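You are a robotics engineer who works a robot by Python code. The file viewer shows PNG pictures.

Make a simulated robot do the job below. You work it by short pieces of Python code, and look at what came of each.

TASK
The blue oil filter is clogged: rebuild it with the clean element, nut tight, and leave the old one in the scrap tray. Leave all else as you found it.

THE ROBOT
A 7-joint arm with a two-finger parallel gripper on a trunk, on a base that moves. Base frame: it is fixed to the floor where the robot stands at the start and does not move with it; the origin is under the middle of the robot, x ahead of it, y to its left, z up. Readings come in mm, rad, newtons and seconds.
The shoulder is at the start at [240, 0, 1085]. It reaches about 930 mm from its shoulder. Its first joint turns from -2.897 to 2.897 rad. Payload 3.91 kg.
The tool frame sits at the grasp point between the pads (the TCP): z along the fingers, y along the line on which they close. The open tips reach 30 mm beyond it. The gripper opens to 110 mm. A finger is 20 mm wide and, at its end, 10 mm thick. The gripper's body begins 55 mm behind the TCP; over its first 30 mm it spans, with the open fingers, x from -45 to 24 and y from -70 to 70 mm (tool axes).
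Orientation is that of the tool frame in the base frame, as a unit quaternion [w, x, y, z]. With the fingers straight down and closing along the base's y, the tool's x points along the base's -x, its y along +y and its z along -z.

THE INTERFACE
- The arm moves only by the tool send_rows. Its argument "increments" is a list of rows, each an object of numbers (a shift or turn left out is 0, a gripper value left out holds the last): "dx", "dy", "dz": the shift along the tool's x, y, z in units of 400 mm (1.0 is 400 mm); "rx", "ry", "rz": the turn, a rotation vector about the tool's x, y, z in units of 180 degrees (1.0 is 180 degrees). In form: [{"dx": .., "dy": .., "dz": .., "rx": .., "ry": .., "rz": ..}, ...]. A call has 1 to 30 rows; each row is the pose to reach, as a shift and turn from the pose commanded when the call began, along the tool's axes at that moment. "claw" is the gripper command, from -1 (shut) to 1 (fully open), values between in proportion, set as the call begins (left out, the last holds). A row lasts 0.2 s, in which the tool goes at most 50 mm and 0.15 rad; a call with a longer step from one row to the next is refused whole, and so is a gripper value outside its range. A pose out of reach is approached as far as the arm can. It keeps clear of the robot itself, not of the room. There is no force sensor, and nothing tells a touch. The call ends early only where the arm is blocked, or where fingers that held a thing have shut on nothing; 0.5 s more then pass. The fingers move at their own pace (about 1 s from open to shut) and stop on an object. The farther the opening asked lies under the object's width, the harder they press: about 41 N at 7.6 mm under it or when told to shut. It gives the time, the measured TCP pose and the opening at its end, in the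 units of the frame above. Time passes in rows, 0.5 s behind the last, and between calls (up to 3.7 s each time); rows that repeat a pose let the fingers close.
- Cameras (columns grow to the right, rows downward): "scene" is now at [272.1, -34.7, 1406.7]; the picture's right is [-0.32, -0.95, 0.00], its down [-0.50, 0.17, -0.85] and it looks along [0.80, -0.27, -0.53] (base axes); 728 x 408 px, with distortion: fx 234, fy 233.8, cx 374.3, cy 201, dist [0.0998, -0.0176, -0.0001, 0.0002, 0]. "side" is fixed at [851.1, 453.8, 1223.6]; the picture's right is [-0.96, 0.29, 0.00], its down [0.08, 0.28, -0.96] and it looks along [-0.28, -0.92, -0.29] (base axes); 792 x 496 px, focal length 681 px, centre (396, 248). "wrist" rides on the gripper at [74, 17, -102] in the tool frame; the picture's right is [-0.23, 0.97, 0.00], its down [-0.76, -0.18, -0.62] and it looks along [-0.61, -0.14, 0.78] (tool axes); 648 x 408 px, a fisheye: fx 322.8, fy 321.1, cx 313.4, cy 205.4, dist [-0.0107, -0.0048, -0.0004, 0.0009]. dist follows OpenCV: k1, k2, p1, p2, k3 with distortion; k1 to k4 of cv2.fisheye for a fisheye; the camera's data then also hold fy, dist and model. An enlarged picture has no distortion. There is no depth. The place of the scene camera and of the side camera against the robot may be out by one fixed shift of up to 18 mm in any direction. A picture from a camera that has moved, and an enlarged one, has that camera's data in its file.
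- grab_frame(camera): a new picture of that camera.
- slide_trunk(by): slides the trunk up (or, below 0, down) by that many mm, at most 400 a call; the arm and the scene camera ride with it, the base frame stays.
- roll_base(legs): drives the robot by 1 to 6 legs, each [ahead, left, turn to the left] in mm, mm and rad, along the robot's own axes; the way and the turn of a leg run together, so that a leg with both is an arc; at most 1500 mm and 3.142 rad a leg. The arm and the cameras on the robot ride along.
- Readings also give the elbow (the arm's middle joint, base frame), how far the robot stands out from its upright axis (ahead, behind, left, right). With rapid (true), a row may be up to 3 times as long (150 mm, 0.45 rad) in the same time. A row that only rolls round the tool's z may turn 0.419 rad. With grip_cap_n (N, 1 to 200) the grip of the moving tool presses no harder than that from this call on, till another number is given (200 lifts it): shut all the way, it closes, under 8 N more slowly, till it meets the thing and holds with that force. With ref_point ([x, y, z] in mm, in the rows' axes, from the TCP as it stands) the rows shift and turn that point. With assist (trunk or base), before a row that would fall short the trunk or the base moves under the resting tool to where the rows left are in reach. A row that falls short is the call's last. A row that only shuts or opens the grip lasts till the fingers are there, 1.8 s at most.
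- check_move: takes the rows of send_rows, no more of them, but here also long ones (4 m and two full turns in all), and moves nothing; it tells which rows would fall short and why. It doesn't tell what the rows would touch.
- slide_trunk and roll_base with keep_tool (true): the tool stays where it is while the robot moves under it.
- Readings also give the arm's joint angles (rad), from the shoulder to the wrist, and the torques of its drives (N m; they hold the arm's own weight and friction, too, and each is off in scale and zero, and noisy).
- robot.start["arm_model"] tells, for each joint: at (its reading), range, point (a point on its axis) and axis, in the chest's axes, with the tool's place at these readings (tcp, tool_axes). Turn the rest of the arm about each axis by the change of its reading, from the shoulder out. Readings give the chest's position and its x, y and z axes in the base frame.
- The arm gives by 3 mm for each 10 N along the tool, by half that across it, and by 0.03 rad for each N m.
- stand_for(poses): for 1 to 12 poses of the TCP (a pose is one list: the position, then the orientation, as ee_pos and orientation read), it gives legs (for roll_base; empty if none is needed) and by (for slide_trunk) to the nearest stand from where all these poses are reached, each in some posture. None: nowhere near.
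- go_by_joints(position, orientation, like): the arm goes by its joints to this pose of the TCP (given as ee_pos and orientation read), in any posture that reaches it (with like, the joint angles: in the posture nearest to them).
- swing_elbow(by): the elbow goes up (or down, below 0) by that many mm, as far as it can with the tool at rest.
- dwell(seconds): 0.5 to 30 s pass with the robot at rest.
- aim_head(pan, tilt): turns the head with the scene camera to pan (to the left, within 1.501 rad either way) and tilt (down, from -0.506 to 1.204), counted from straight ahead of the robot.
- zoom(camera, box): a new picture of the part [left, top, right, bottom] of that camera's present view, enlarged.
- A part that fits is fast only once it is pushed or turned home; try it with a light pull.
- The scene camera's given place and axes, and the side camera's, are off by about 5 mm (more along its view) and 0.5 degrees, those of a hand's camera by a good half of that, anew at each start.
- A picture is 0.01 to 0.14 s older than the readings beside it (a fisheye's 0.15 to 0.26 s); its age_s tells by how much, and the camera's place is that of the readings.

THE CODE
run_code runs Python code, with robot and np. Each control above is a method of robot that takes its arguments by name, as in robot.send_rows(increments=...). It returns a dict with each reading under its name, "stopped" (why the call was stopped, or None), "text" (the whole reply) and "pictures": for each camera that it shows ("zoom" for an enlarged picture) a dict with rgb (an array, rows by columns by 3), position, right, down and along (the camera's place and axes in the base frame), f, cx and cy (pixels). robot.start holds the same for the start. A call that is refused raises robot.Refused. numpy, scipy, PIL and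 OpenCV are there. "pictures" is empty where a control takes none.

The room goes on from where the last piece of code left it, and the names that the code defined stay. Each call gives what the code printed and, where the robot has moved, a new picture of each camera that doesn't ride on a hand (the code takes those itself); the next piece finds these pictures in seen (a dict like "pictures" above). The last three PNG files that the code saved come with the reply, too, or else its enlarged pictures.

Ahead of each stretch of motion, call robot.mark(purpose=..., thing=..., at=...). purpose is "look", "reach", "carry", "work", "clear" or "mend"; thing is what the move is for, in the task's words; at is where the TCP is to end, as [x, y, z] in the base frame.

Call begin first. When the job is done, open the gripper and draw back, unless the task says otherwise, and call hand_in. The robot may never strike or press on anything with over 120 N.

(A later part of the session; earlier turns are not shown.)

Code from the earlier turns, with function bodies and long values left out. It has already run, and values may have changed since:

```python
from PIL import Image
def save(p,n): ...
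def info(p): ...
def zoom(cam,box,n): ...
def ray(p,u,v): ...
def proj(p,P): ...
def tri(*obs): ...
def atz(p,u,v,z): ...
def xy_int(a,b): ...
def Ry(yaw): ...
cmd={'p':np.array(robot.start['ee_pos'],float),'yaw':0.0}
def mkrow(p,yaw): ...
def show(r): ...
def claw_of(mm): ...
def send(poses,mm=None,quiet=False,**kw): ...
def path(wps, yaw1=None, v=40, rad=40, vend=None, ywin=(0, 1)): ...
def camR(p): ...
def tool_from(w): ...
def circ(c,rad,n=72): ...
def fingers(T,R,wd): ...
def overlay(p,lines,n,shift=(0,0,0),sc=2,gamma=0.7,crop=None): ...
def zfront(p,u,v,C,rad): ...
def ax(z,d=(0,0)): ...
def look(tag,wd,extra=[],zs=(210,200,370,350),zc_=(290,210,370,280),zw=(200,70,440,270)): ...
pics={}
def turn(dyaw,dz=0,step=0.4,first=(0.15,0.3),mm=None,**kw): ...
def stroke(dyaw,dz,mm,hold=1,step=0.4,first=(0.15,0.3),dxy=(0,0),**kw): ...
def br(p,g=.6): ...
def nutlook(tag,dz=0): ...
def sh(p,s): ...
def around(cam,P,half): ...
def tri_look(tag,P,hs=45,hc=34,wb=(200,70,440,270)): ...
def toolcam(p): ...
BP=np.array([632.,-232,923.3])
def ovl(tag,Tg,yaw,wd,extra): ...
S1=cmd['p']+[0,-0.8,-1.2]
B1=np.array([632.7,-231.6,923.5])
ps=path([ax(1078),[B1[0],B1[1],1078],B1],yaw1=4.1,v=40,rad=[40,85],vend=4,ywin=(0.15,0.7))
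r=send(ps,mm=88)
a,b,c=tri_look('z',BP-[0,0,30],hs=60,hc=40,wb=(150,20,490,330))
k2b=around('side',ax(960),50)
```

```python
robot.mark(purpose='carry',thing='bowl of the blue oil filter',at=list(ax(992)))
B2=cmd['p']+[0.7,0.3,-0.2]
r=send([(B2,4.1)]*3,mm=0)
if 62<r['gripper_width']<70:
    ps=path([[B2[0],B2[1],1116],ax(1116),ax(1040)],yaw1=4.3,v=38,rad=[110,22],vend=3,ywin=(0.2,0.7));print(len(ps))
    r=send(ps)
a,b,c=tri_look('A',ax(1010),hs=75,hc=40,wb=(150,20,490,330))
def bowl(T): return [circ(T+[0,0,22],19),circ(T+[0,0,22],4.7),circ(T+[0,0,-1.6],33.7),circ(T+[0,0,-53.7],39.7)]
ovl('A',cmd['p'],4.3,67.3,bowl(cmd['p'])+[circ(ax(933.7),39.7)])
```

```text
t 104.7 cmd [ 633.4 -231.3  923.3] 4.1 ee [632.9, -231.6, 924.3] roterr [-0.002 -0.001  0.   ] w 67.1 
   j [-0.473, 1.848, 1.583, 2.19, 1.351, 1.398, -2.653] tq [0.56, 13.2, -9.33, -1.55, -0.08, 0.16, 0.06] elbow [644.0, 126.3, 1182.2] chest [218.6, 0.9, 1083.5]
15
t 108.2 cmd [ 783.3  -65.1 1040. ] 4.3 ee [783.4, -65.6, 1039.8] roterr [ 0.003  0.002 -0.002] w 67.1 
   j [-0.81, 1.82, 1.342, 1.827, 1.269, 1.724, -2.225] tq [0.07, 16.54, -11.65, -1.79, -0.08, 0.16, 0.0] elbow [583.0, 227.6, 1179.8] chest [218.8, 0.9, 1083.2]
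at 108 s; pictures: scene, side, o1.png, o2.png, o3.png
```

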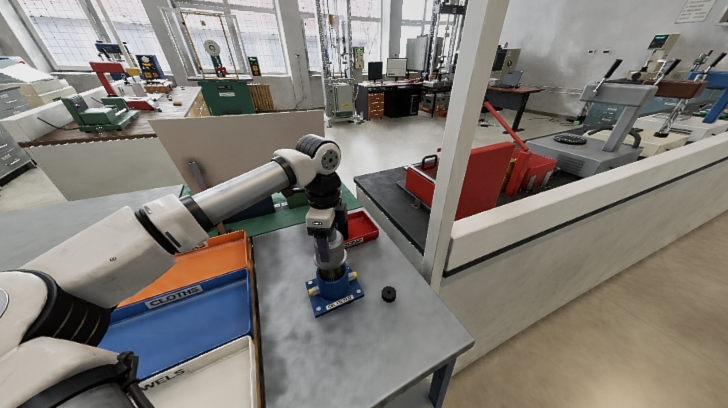

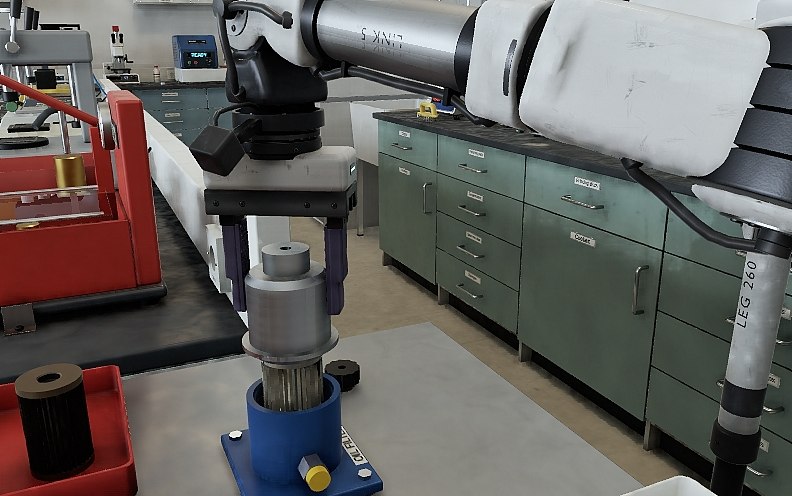

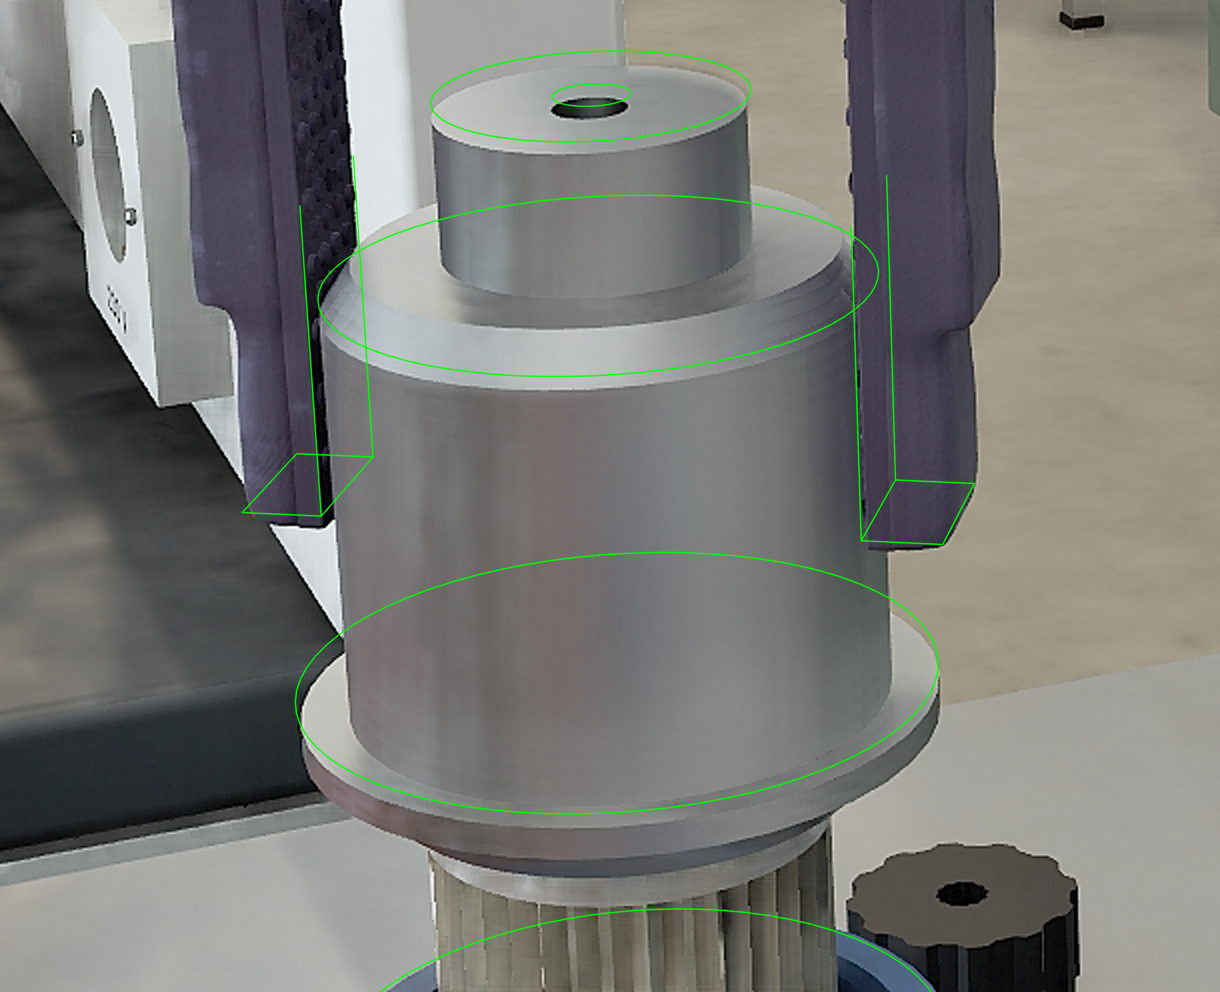

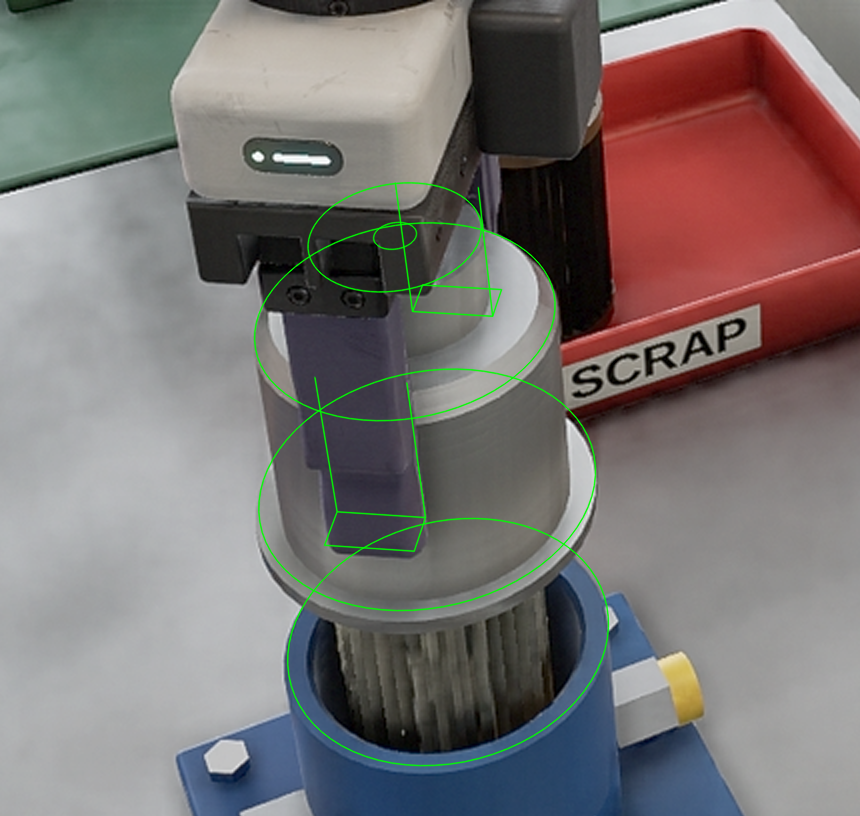

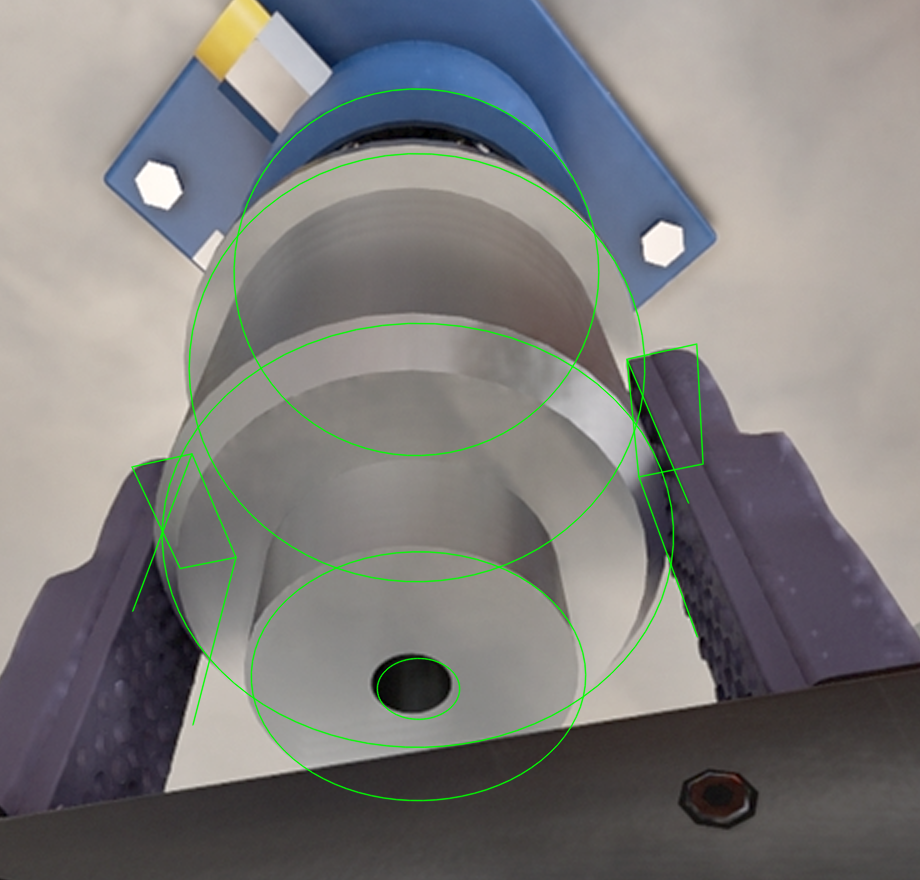

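```python
r=send([(ax(z),4.3) for z in (1037,1033.5,1030,1026.5,1023,1019)])
if r['stopped'] is None and r['ee_pos'][2]<1022:
    r=send([(ax(z),4.3) for z in (1014,1008,1002,997,993.5,991.2)])
a,b,c=tri_look('B',ax(975),hs=75,hc=40,wb=(150,20,490,330))
ovl('B',cmd['p'],4.3,67.3,bowl(ax(991.8))+[circ(ax(1025),3)])
```

```text
t 109.7 cmd [ 783.3  -65.1 1019. ] 4.3 ee [784.1, -66.8, 1019.6] roterr [ 0.003  0.002 -0.002] w 67.1 
   j [-0.812, 1.796, 1.377, 1.848, 1.299, 1.695, -2.231] tq [-0.44, 15.8, -11.35, -1.99, 0.41, -0.24, -0.03] elbow [586.2, 230.8, 1172.6] chest [218.7, 1.0, 1083.2]
t 111.1 cmd [783.3 -65.1 991.2] 4.3 ee [782.9, -66.0, 993.2] roterr [ 0.002 -0.003 -0.001] w 67.1 
   j [-0.817, 1.766, 1.419, 1.876, 1.339, 1.656, -2.239] tq [0.25, 14.59, -10.11, -1.24, 0.06, -0.17, 0.04] elbow [583.6, 236.7, 1160.5] chest [218.6, 1.0, 1083.3]
at 111 s; pictures: scene, side, o1.png, o2.png, o3.png
```

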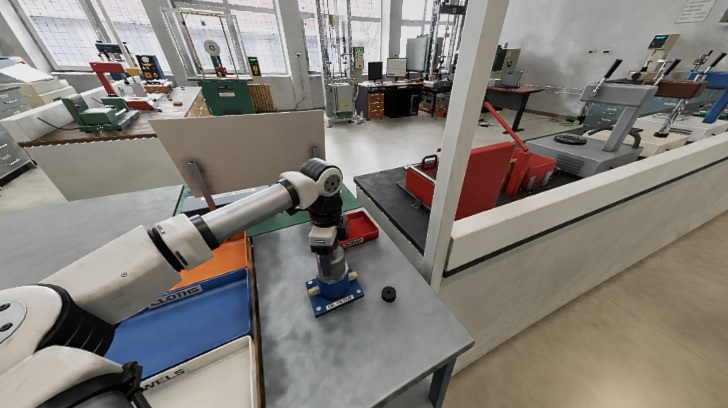

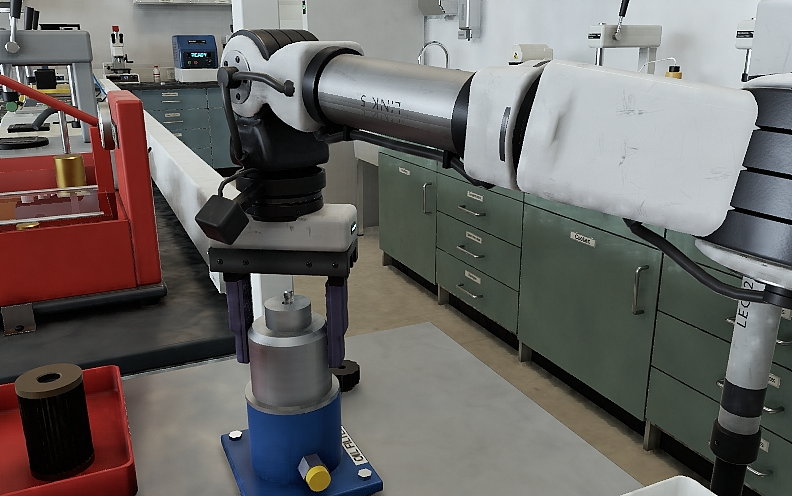

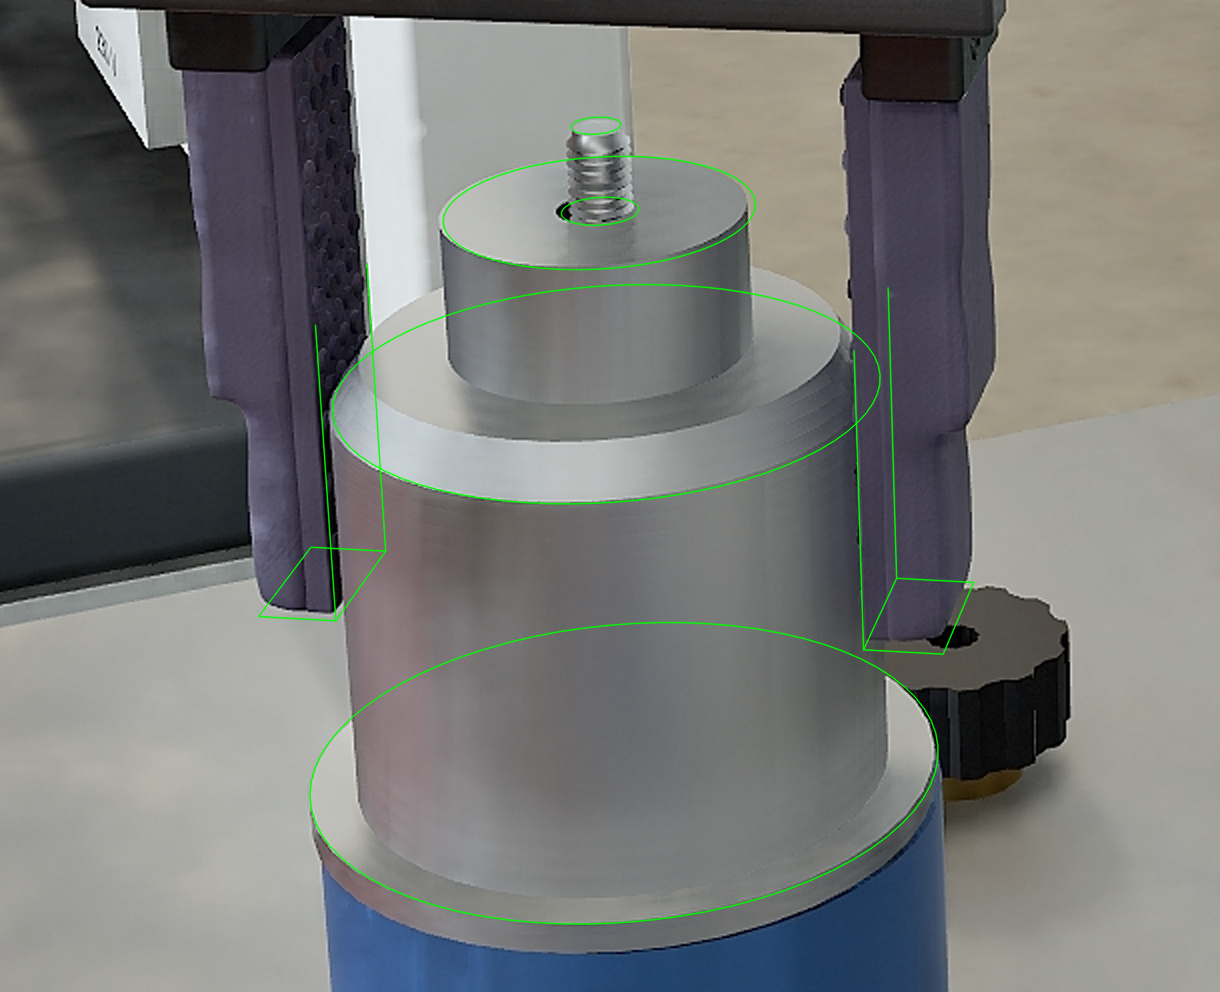

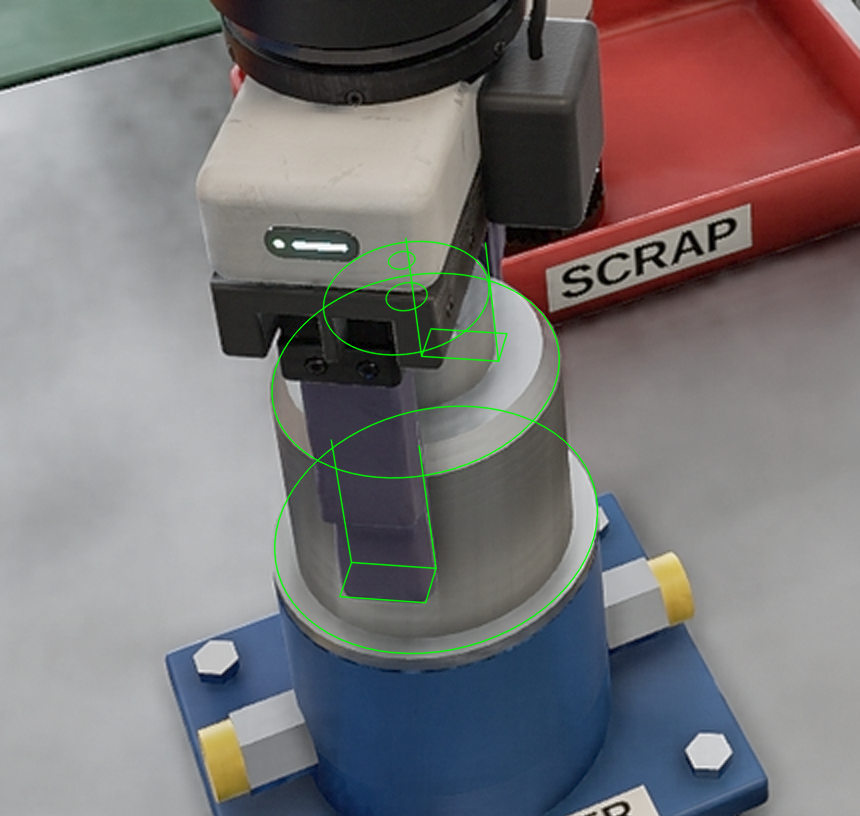

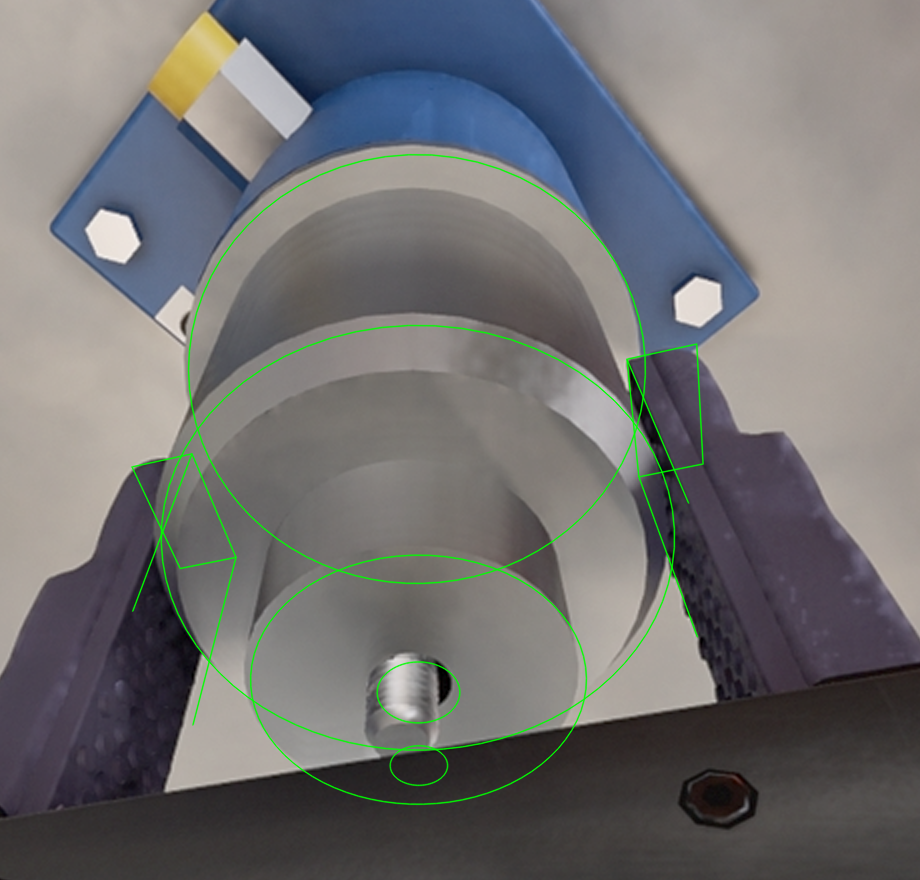

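```python
robot.mark(purpose='clear',thing='bowl of the blue oil filter',at=list(cmd['p']))
r=send([(cmd['p'].copy(),cmd['yaw'])],mm=84)
N1=np.array([713.0,-194.6,893.3])
robot.mark(purpose='reach',thing='nut of the blue oil filter',at=list(N1))
ps=path([ax(1074),[N1[0],N1[1],1074],N1],yaw1=3.651,v=40,rad=[42,60],vend=3,ywin=(0.15,0.62));print(len(ps))
r=send(ps)
a,b,c=tri_look('C',N1-[0,0,20],hs=45,hc=34)
ovl('C',cmd['p'],3.651,84,[circ([713,-194.6,882.8],19),circ([713,-194.6,882.8],4)])
```

```text
t 111.9 cmd [783.3 -65.1 991.2] 4.3 ee [783.7, -65.0, 990.7] roterr [ 0.001 -0.002 -0.001] w 84.3 
   j [-0.817, 1.765, 1.419, 1.876, 1.34, 1.655, -2.239] tq [0.01, 15.57, -10.48, -1.21, 0.0, 0.04, -0.01] elbow [583.6, 236.7, 1160.5] chest [218.6, 0.9, 1083.2]
13
t 114.9 cmd [ 713.  -194.6  893.3] 3.651 ee [712.8, -195.3, 893.2] roterr [-0.    -0.006  0.004] w 84.3 
   j [-0.555, 1.644, 1.583, 2.033, 1.515, 1.527, -1.986] tq [-0.07, 14.56, -10.56, -0.48, -0.02, 0.01, 0.03] elbow [642.1, 160.9, 1112.2] chest [218.6, 1.0, 1084.0]
at 115 s; pictures: scene, side, o1.png, o2.png, o3.png
```

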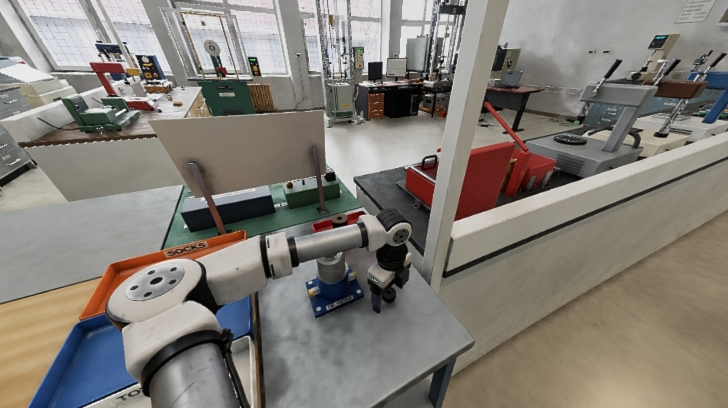

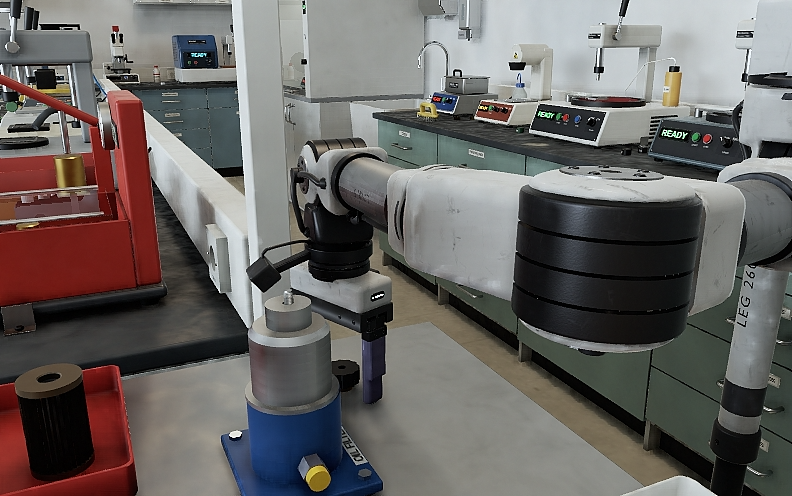

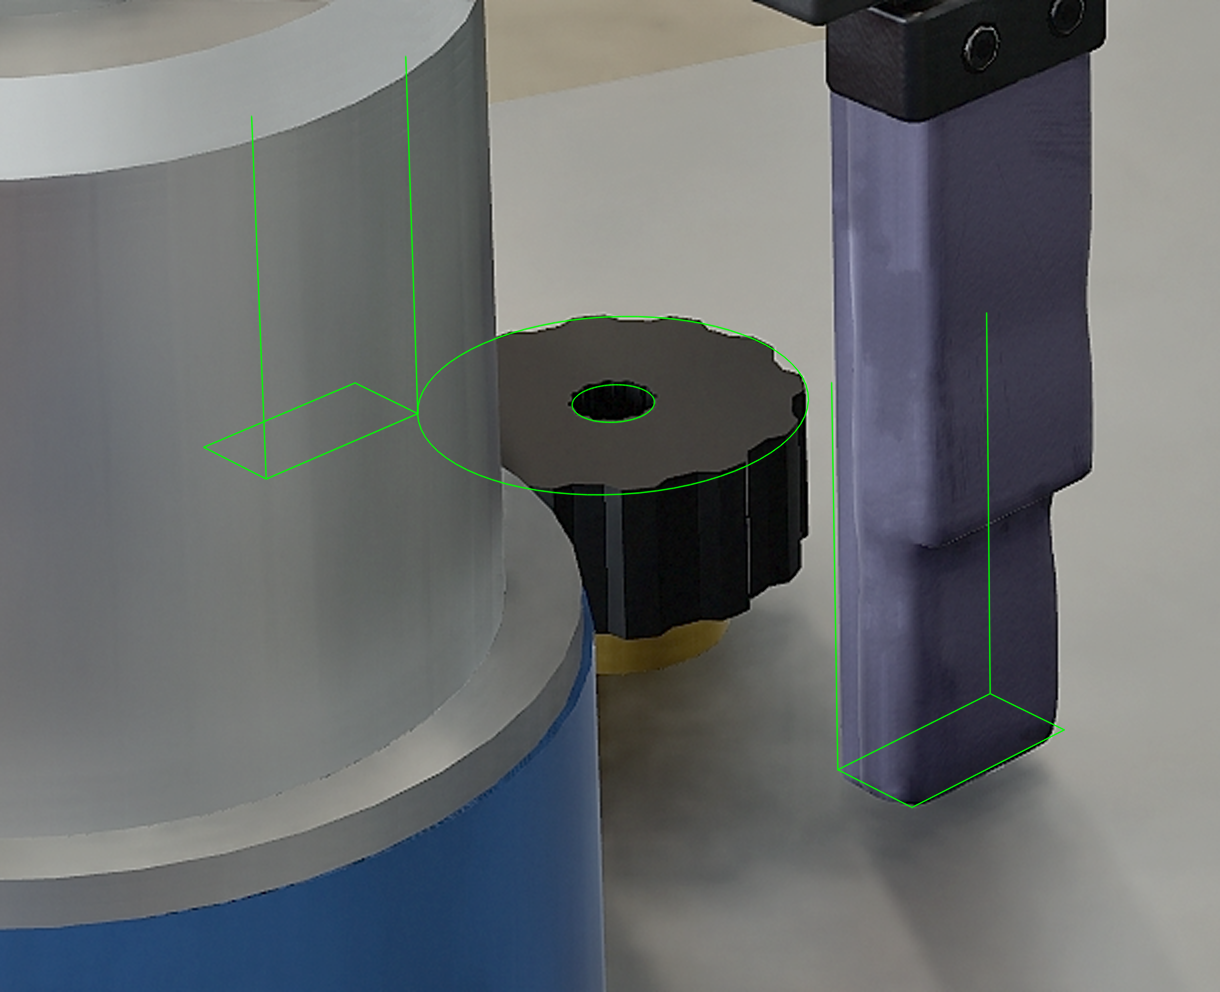

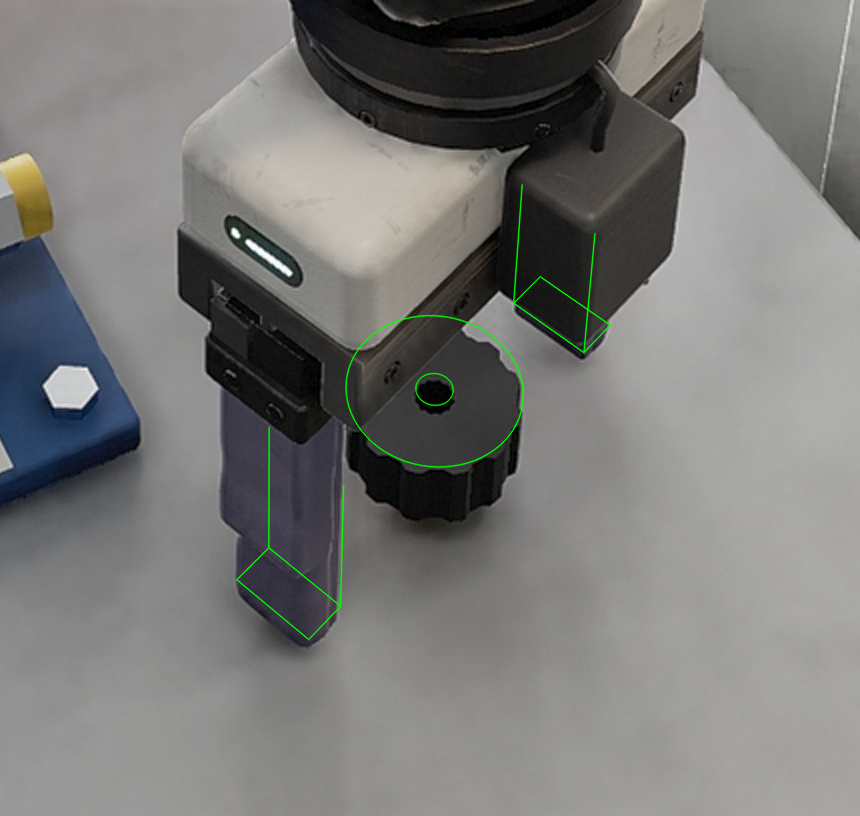

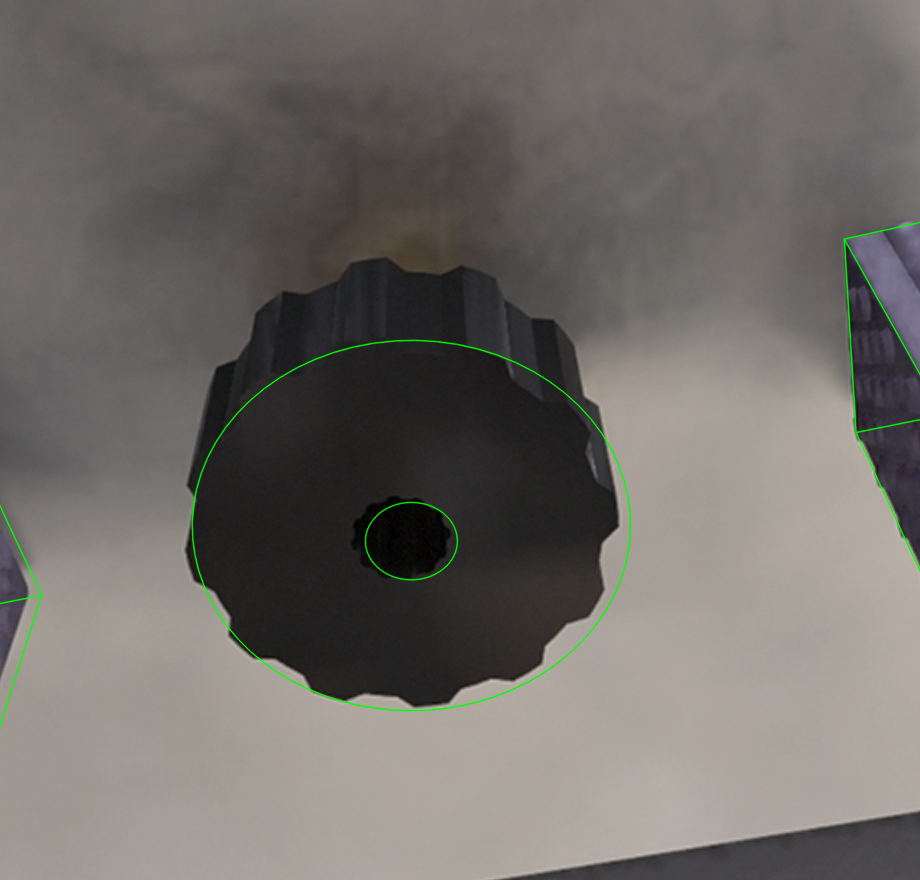

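```python
robot.mark(purpose='carry',thing='nut of the blue oil filter',at=list(ax(1053)))
r=send([(cmd['p'].copy(),cmd['yaw'])],mm=0)
if 33<r['gripper_width']<39:
    ps=path([[N1[0],N1[1],1090],ax(1090),ax(1064.5)],yaw1=4.85,v=38,rad=[80,22],vend=2.5,ywin=(0.2,0.93));print(len(ps))
    r=send(ps)
a,b,c=tri_look('D',ax(1030),hs=42,hc=34)
def nutm(T): return [circ(T-[0,0,10.4],19),circ(T-[0,0,10.4],4),circ(T-[0,0,34.1],11)]
ovl('D',cmd['p'],4.85,36,nutm(cmd['p'])+[circ(ax(1013.8),19),circ(ax(1025),3)])
```

```text
t 116.1 cmd [ 713.  -194.6  893.3] 3.651 ee [712.9, -195.2, 893.2] roterr [-0.    -0.006  0.004] w 36.2 
   j [-0.555, 1.644, 1.583, 2.033, 1.515, 1.527, -1.986] tq [0.37, 14.59, -10.54, -0.47, -0.03, 0.03, 0.0] elbow [642.1, 160.9, 1112.2] chest [218.6, 0.9, 1084.0]
14
t 119.2 cmd [ 783.3  -65.1 1064.5] 4.85 ee [782.8, -64.8, 1064.1] roterr [-0.     0.003  0.002] w 36.2 
   j [-0.819, 1.908, 1.351, 1.794, 1.189, 1.698, -2.747] tq [0.08, 14.88, -10.4, -1.75, 0.01, 0.03, 0.02] elbow [574.0, 225.4, 1211.6] chest [218.7, 0.9, 1083.1]
at 119 s; pictures: scene, side, o1.png, o2.png, o3.png
```

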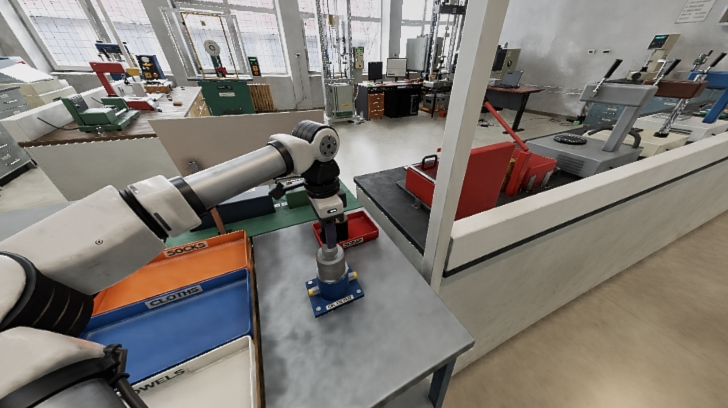

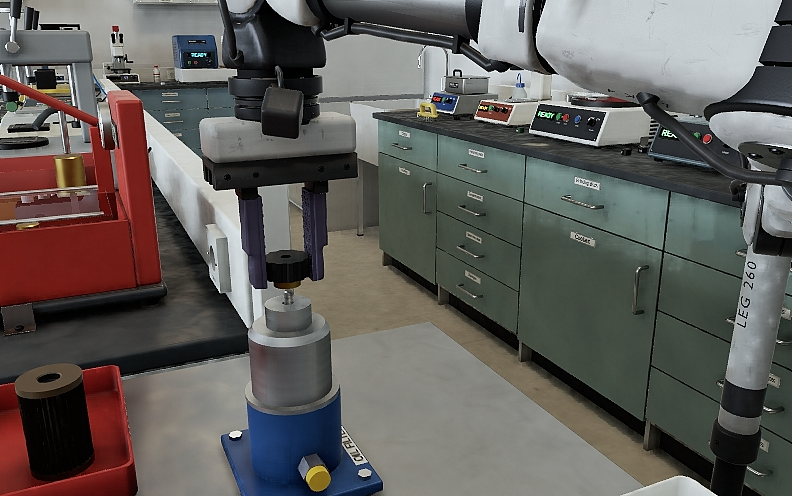

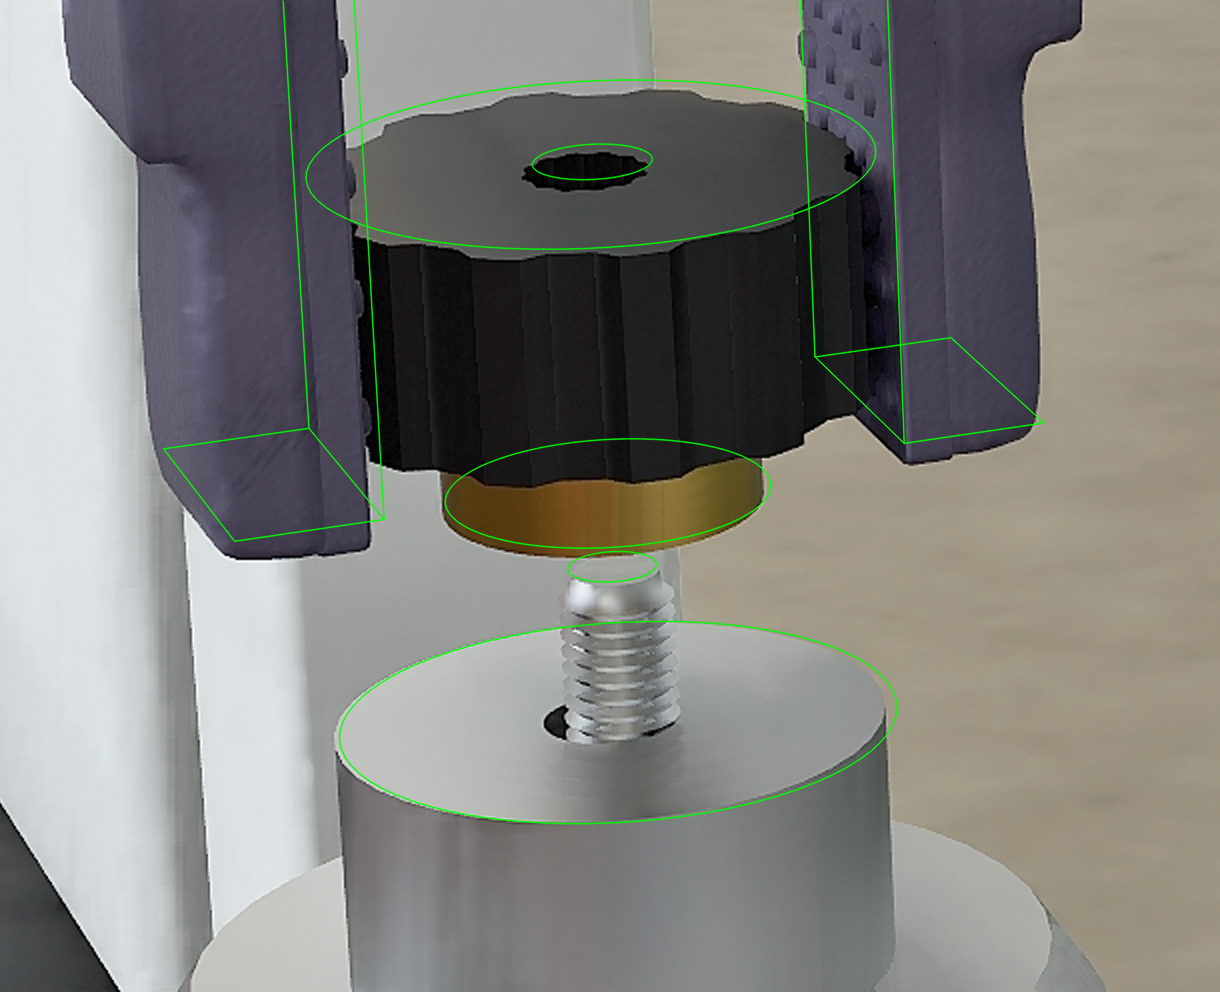

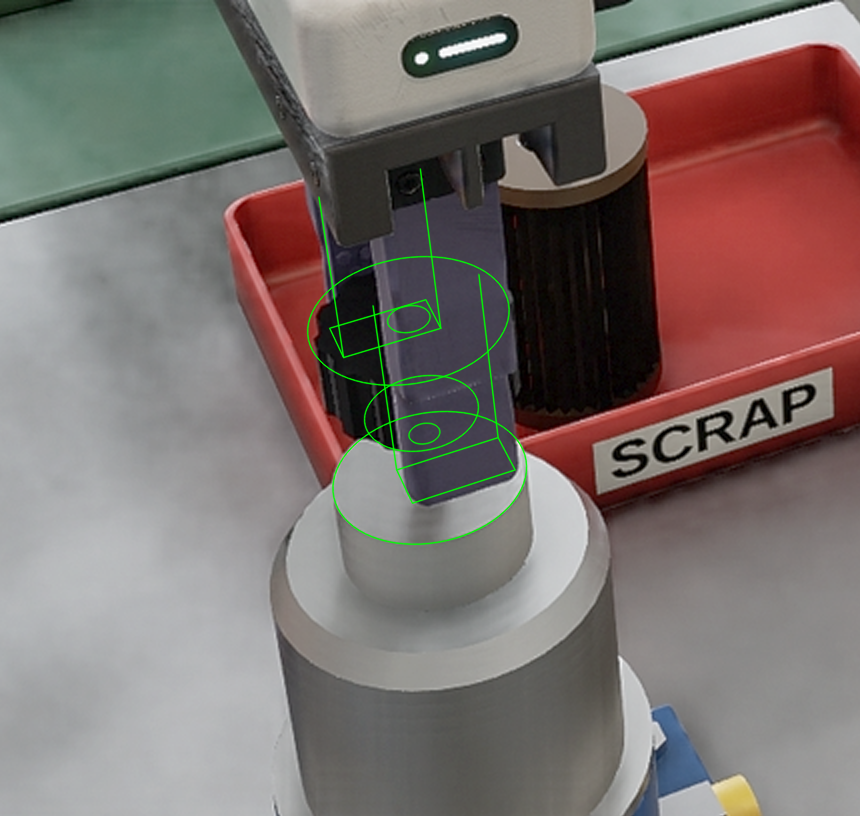

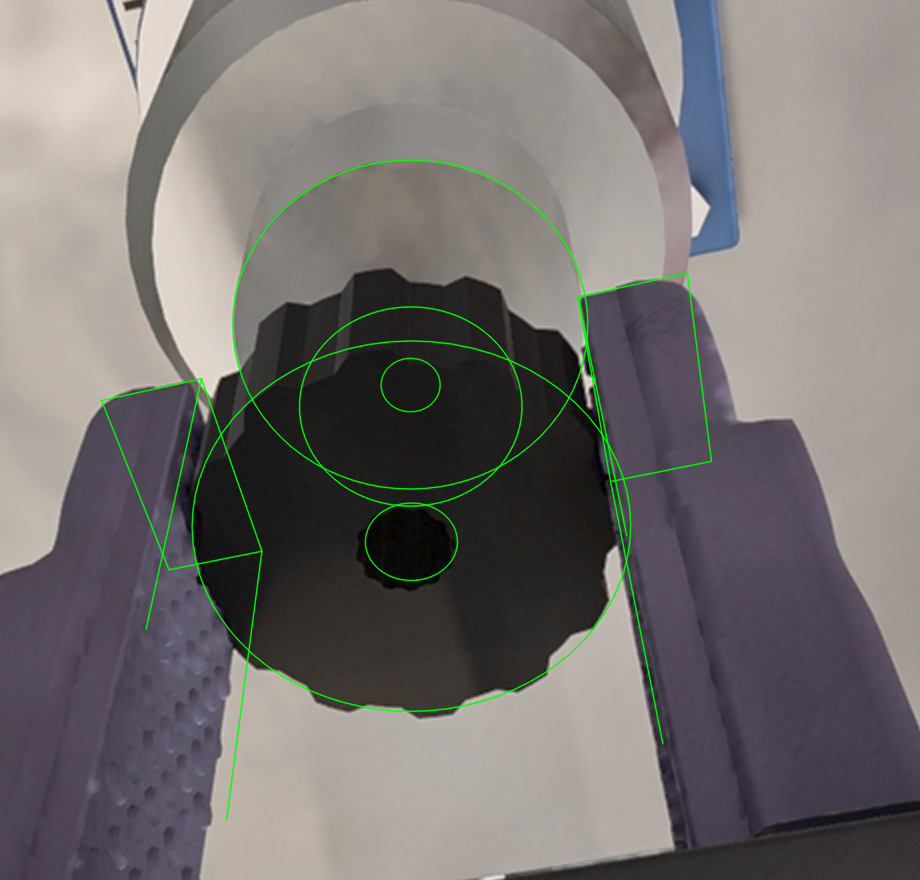

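```python
cmd['p']=np.array([783.6,-65.4,1064.1])
r=send([(ax(z),4.85) for z in (1062,1060,1058,1056,1054,1052.3)])
def nutrise():
    a=robot.zoom(camera='side',box=[225,245,357,328])['pictures']['zoom'];return a
nutlook('E',5.0)
```

```text
t 120.6 cmd [ 783.3  -65.1 1052.3] 4.85 ee [783.5, -64.1, 1054.2] roterr [0.    0.    0.002] w 35.9 
   j [-0.824, 1.895, 1.367, 1.812, 1.204, 1.682, -2.751] tq [0.39, 13.63, -8.62, -1.41, -0.04, -0.1, 0.02] elbow [572.0, 228.4, 1207.1] chest [218.5, 0.9, 1083.2]
at 121 s; pictures: scene, side, o1.png, o3.png
```

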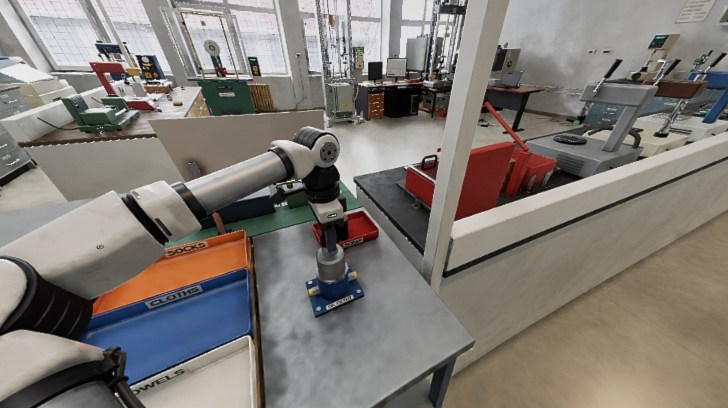

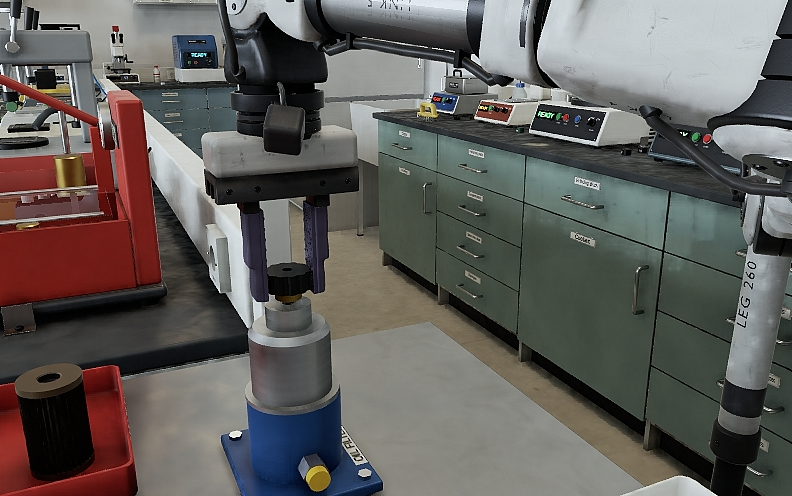

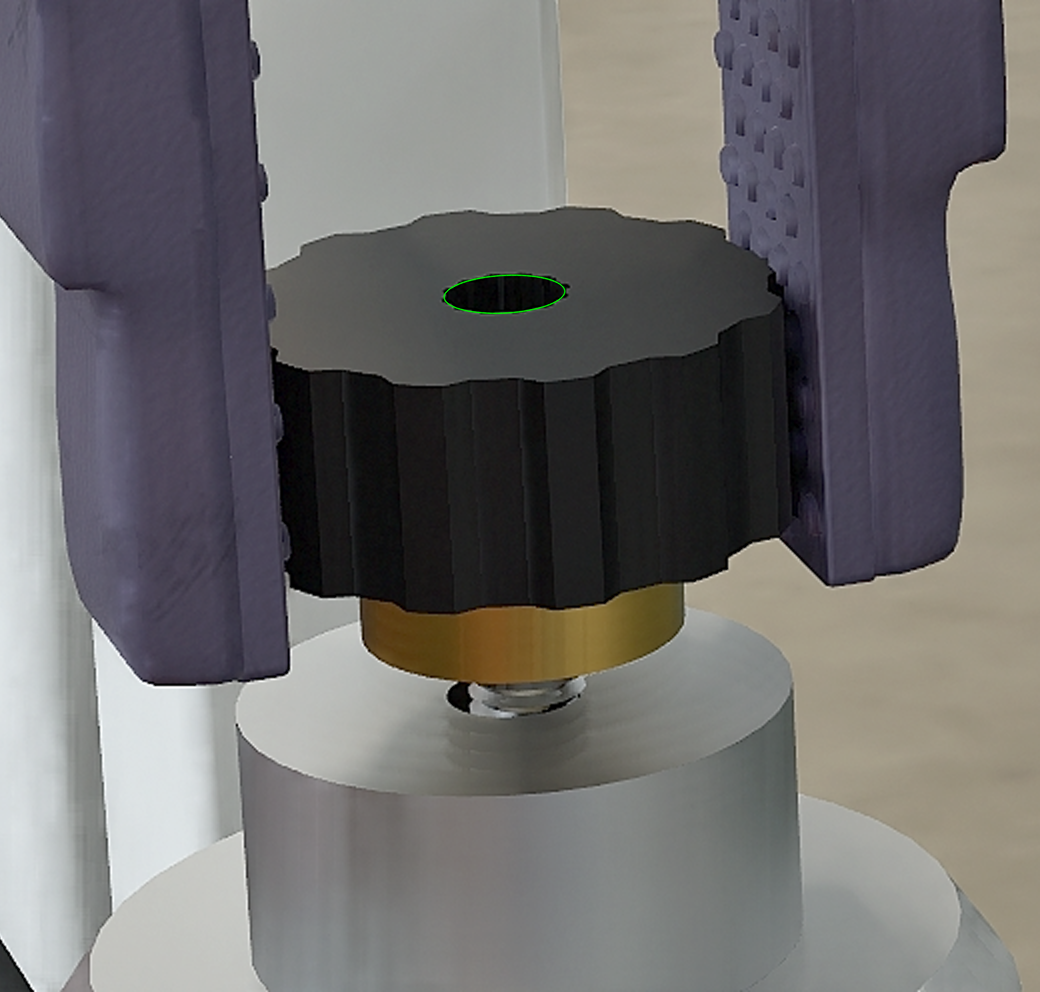

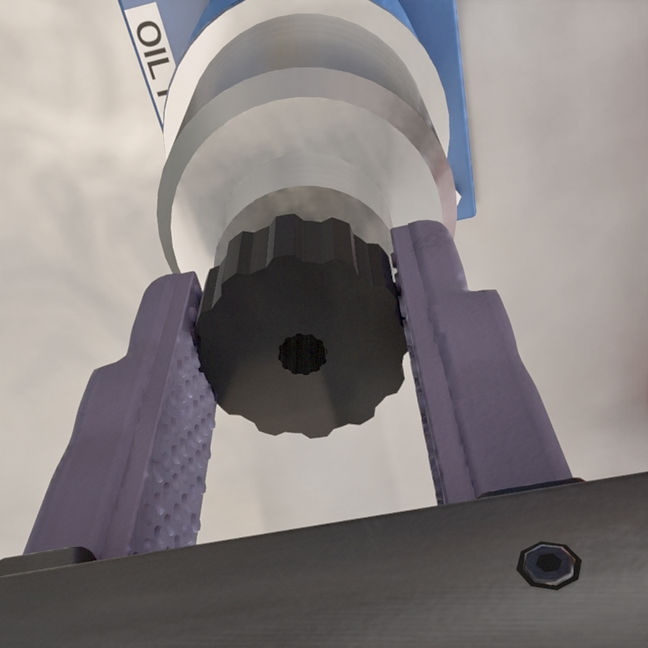

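```python
robot.mark(purpose='work',thing='nut of the blue oil filter',at=list(ax(1048)))
r=stroke(-5.6,-1.4,None,hold=0)
nutlook('F',3.89)
```

```text
t 124.0 cmd [ 783.3  -65.1 1050.9] -0.75 ee [782.8, -64.2, 1053.6] roterr [0.003 0.001 0.003] w 35.9 
   j [-0.791, 1.77, 1.274, 1.813, 1.3, 1.805, 2.808] tq [0.24, 15.11, -10.08, -1.39, 0.13, 0.11, 0.03] elbow [589.7, 225.9, 1165.4] chest [218.6, 0.9, 1083.2]
at 124 s; pictures: scene, side, o1.png, o3.png
```

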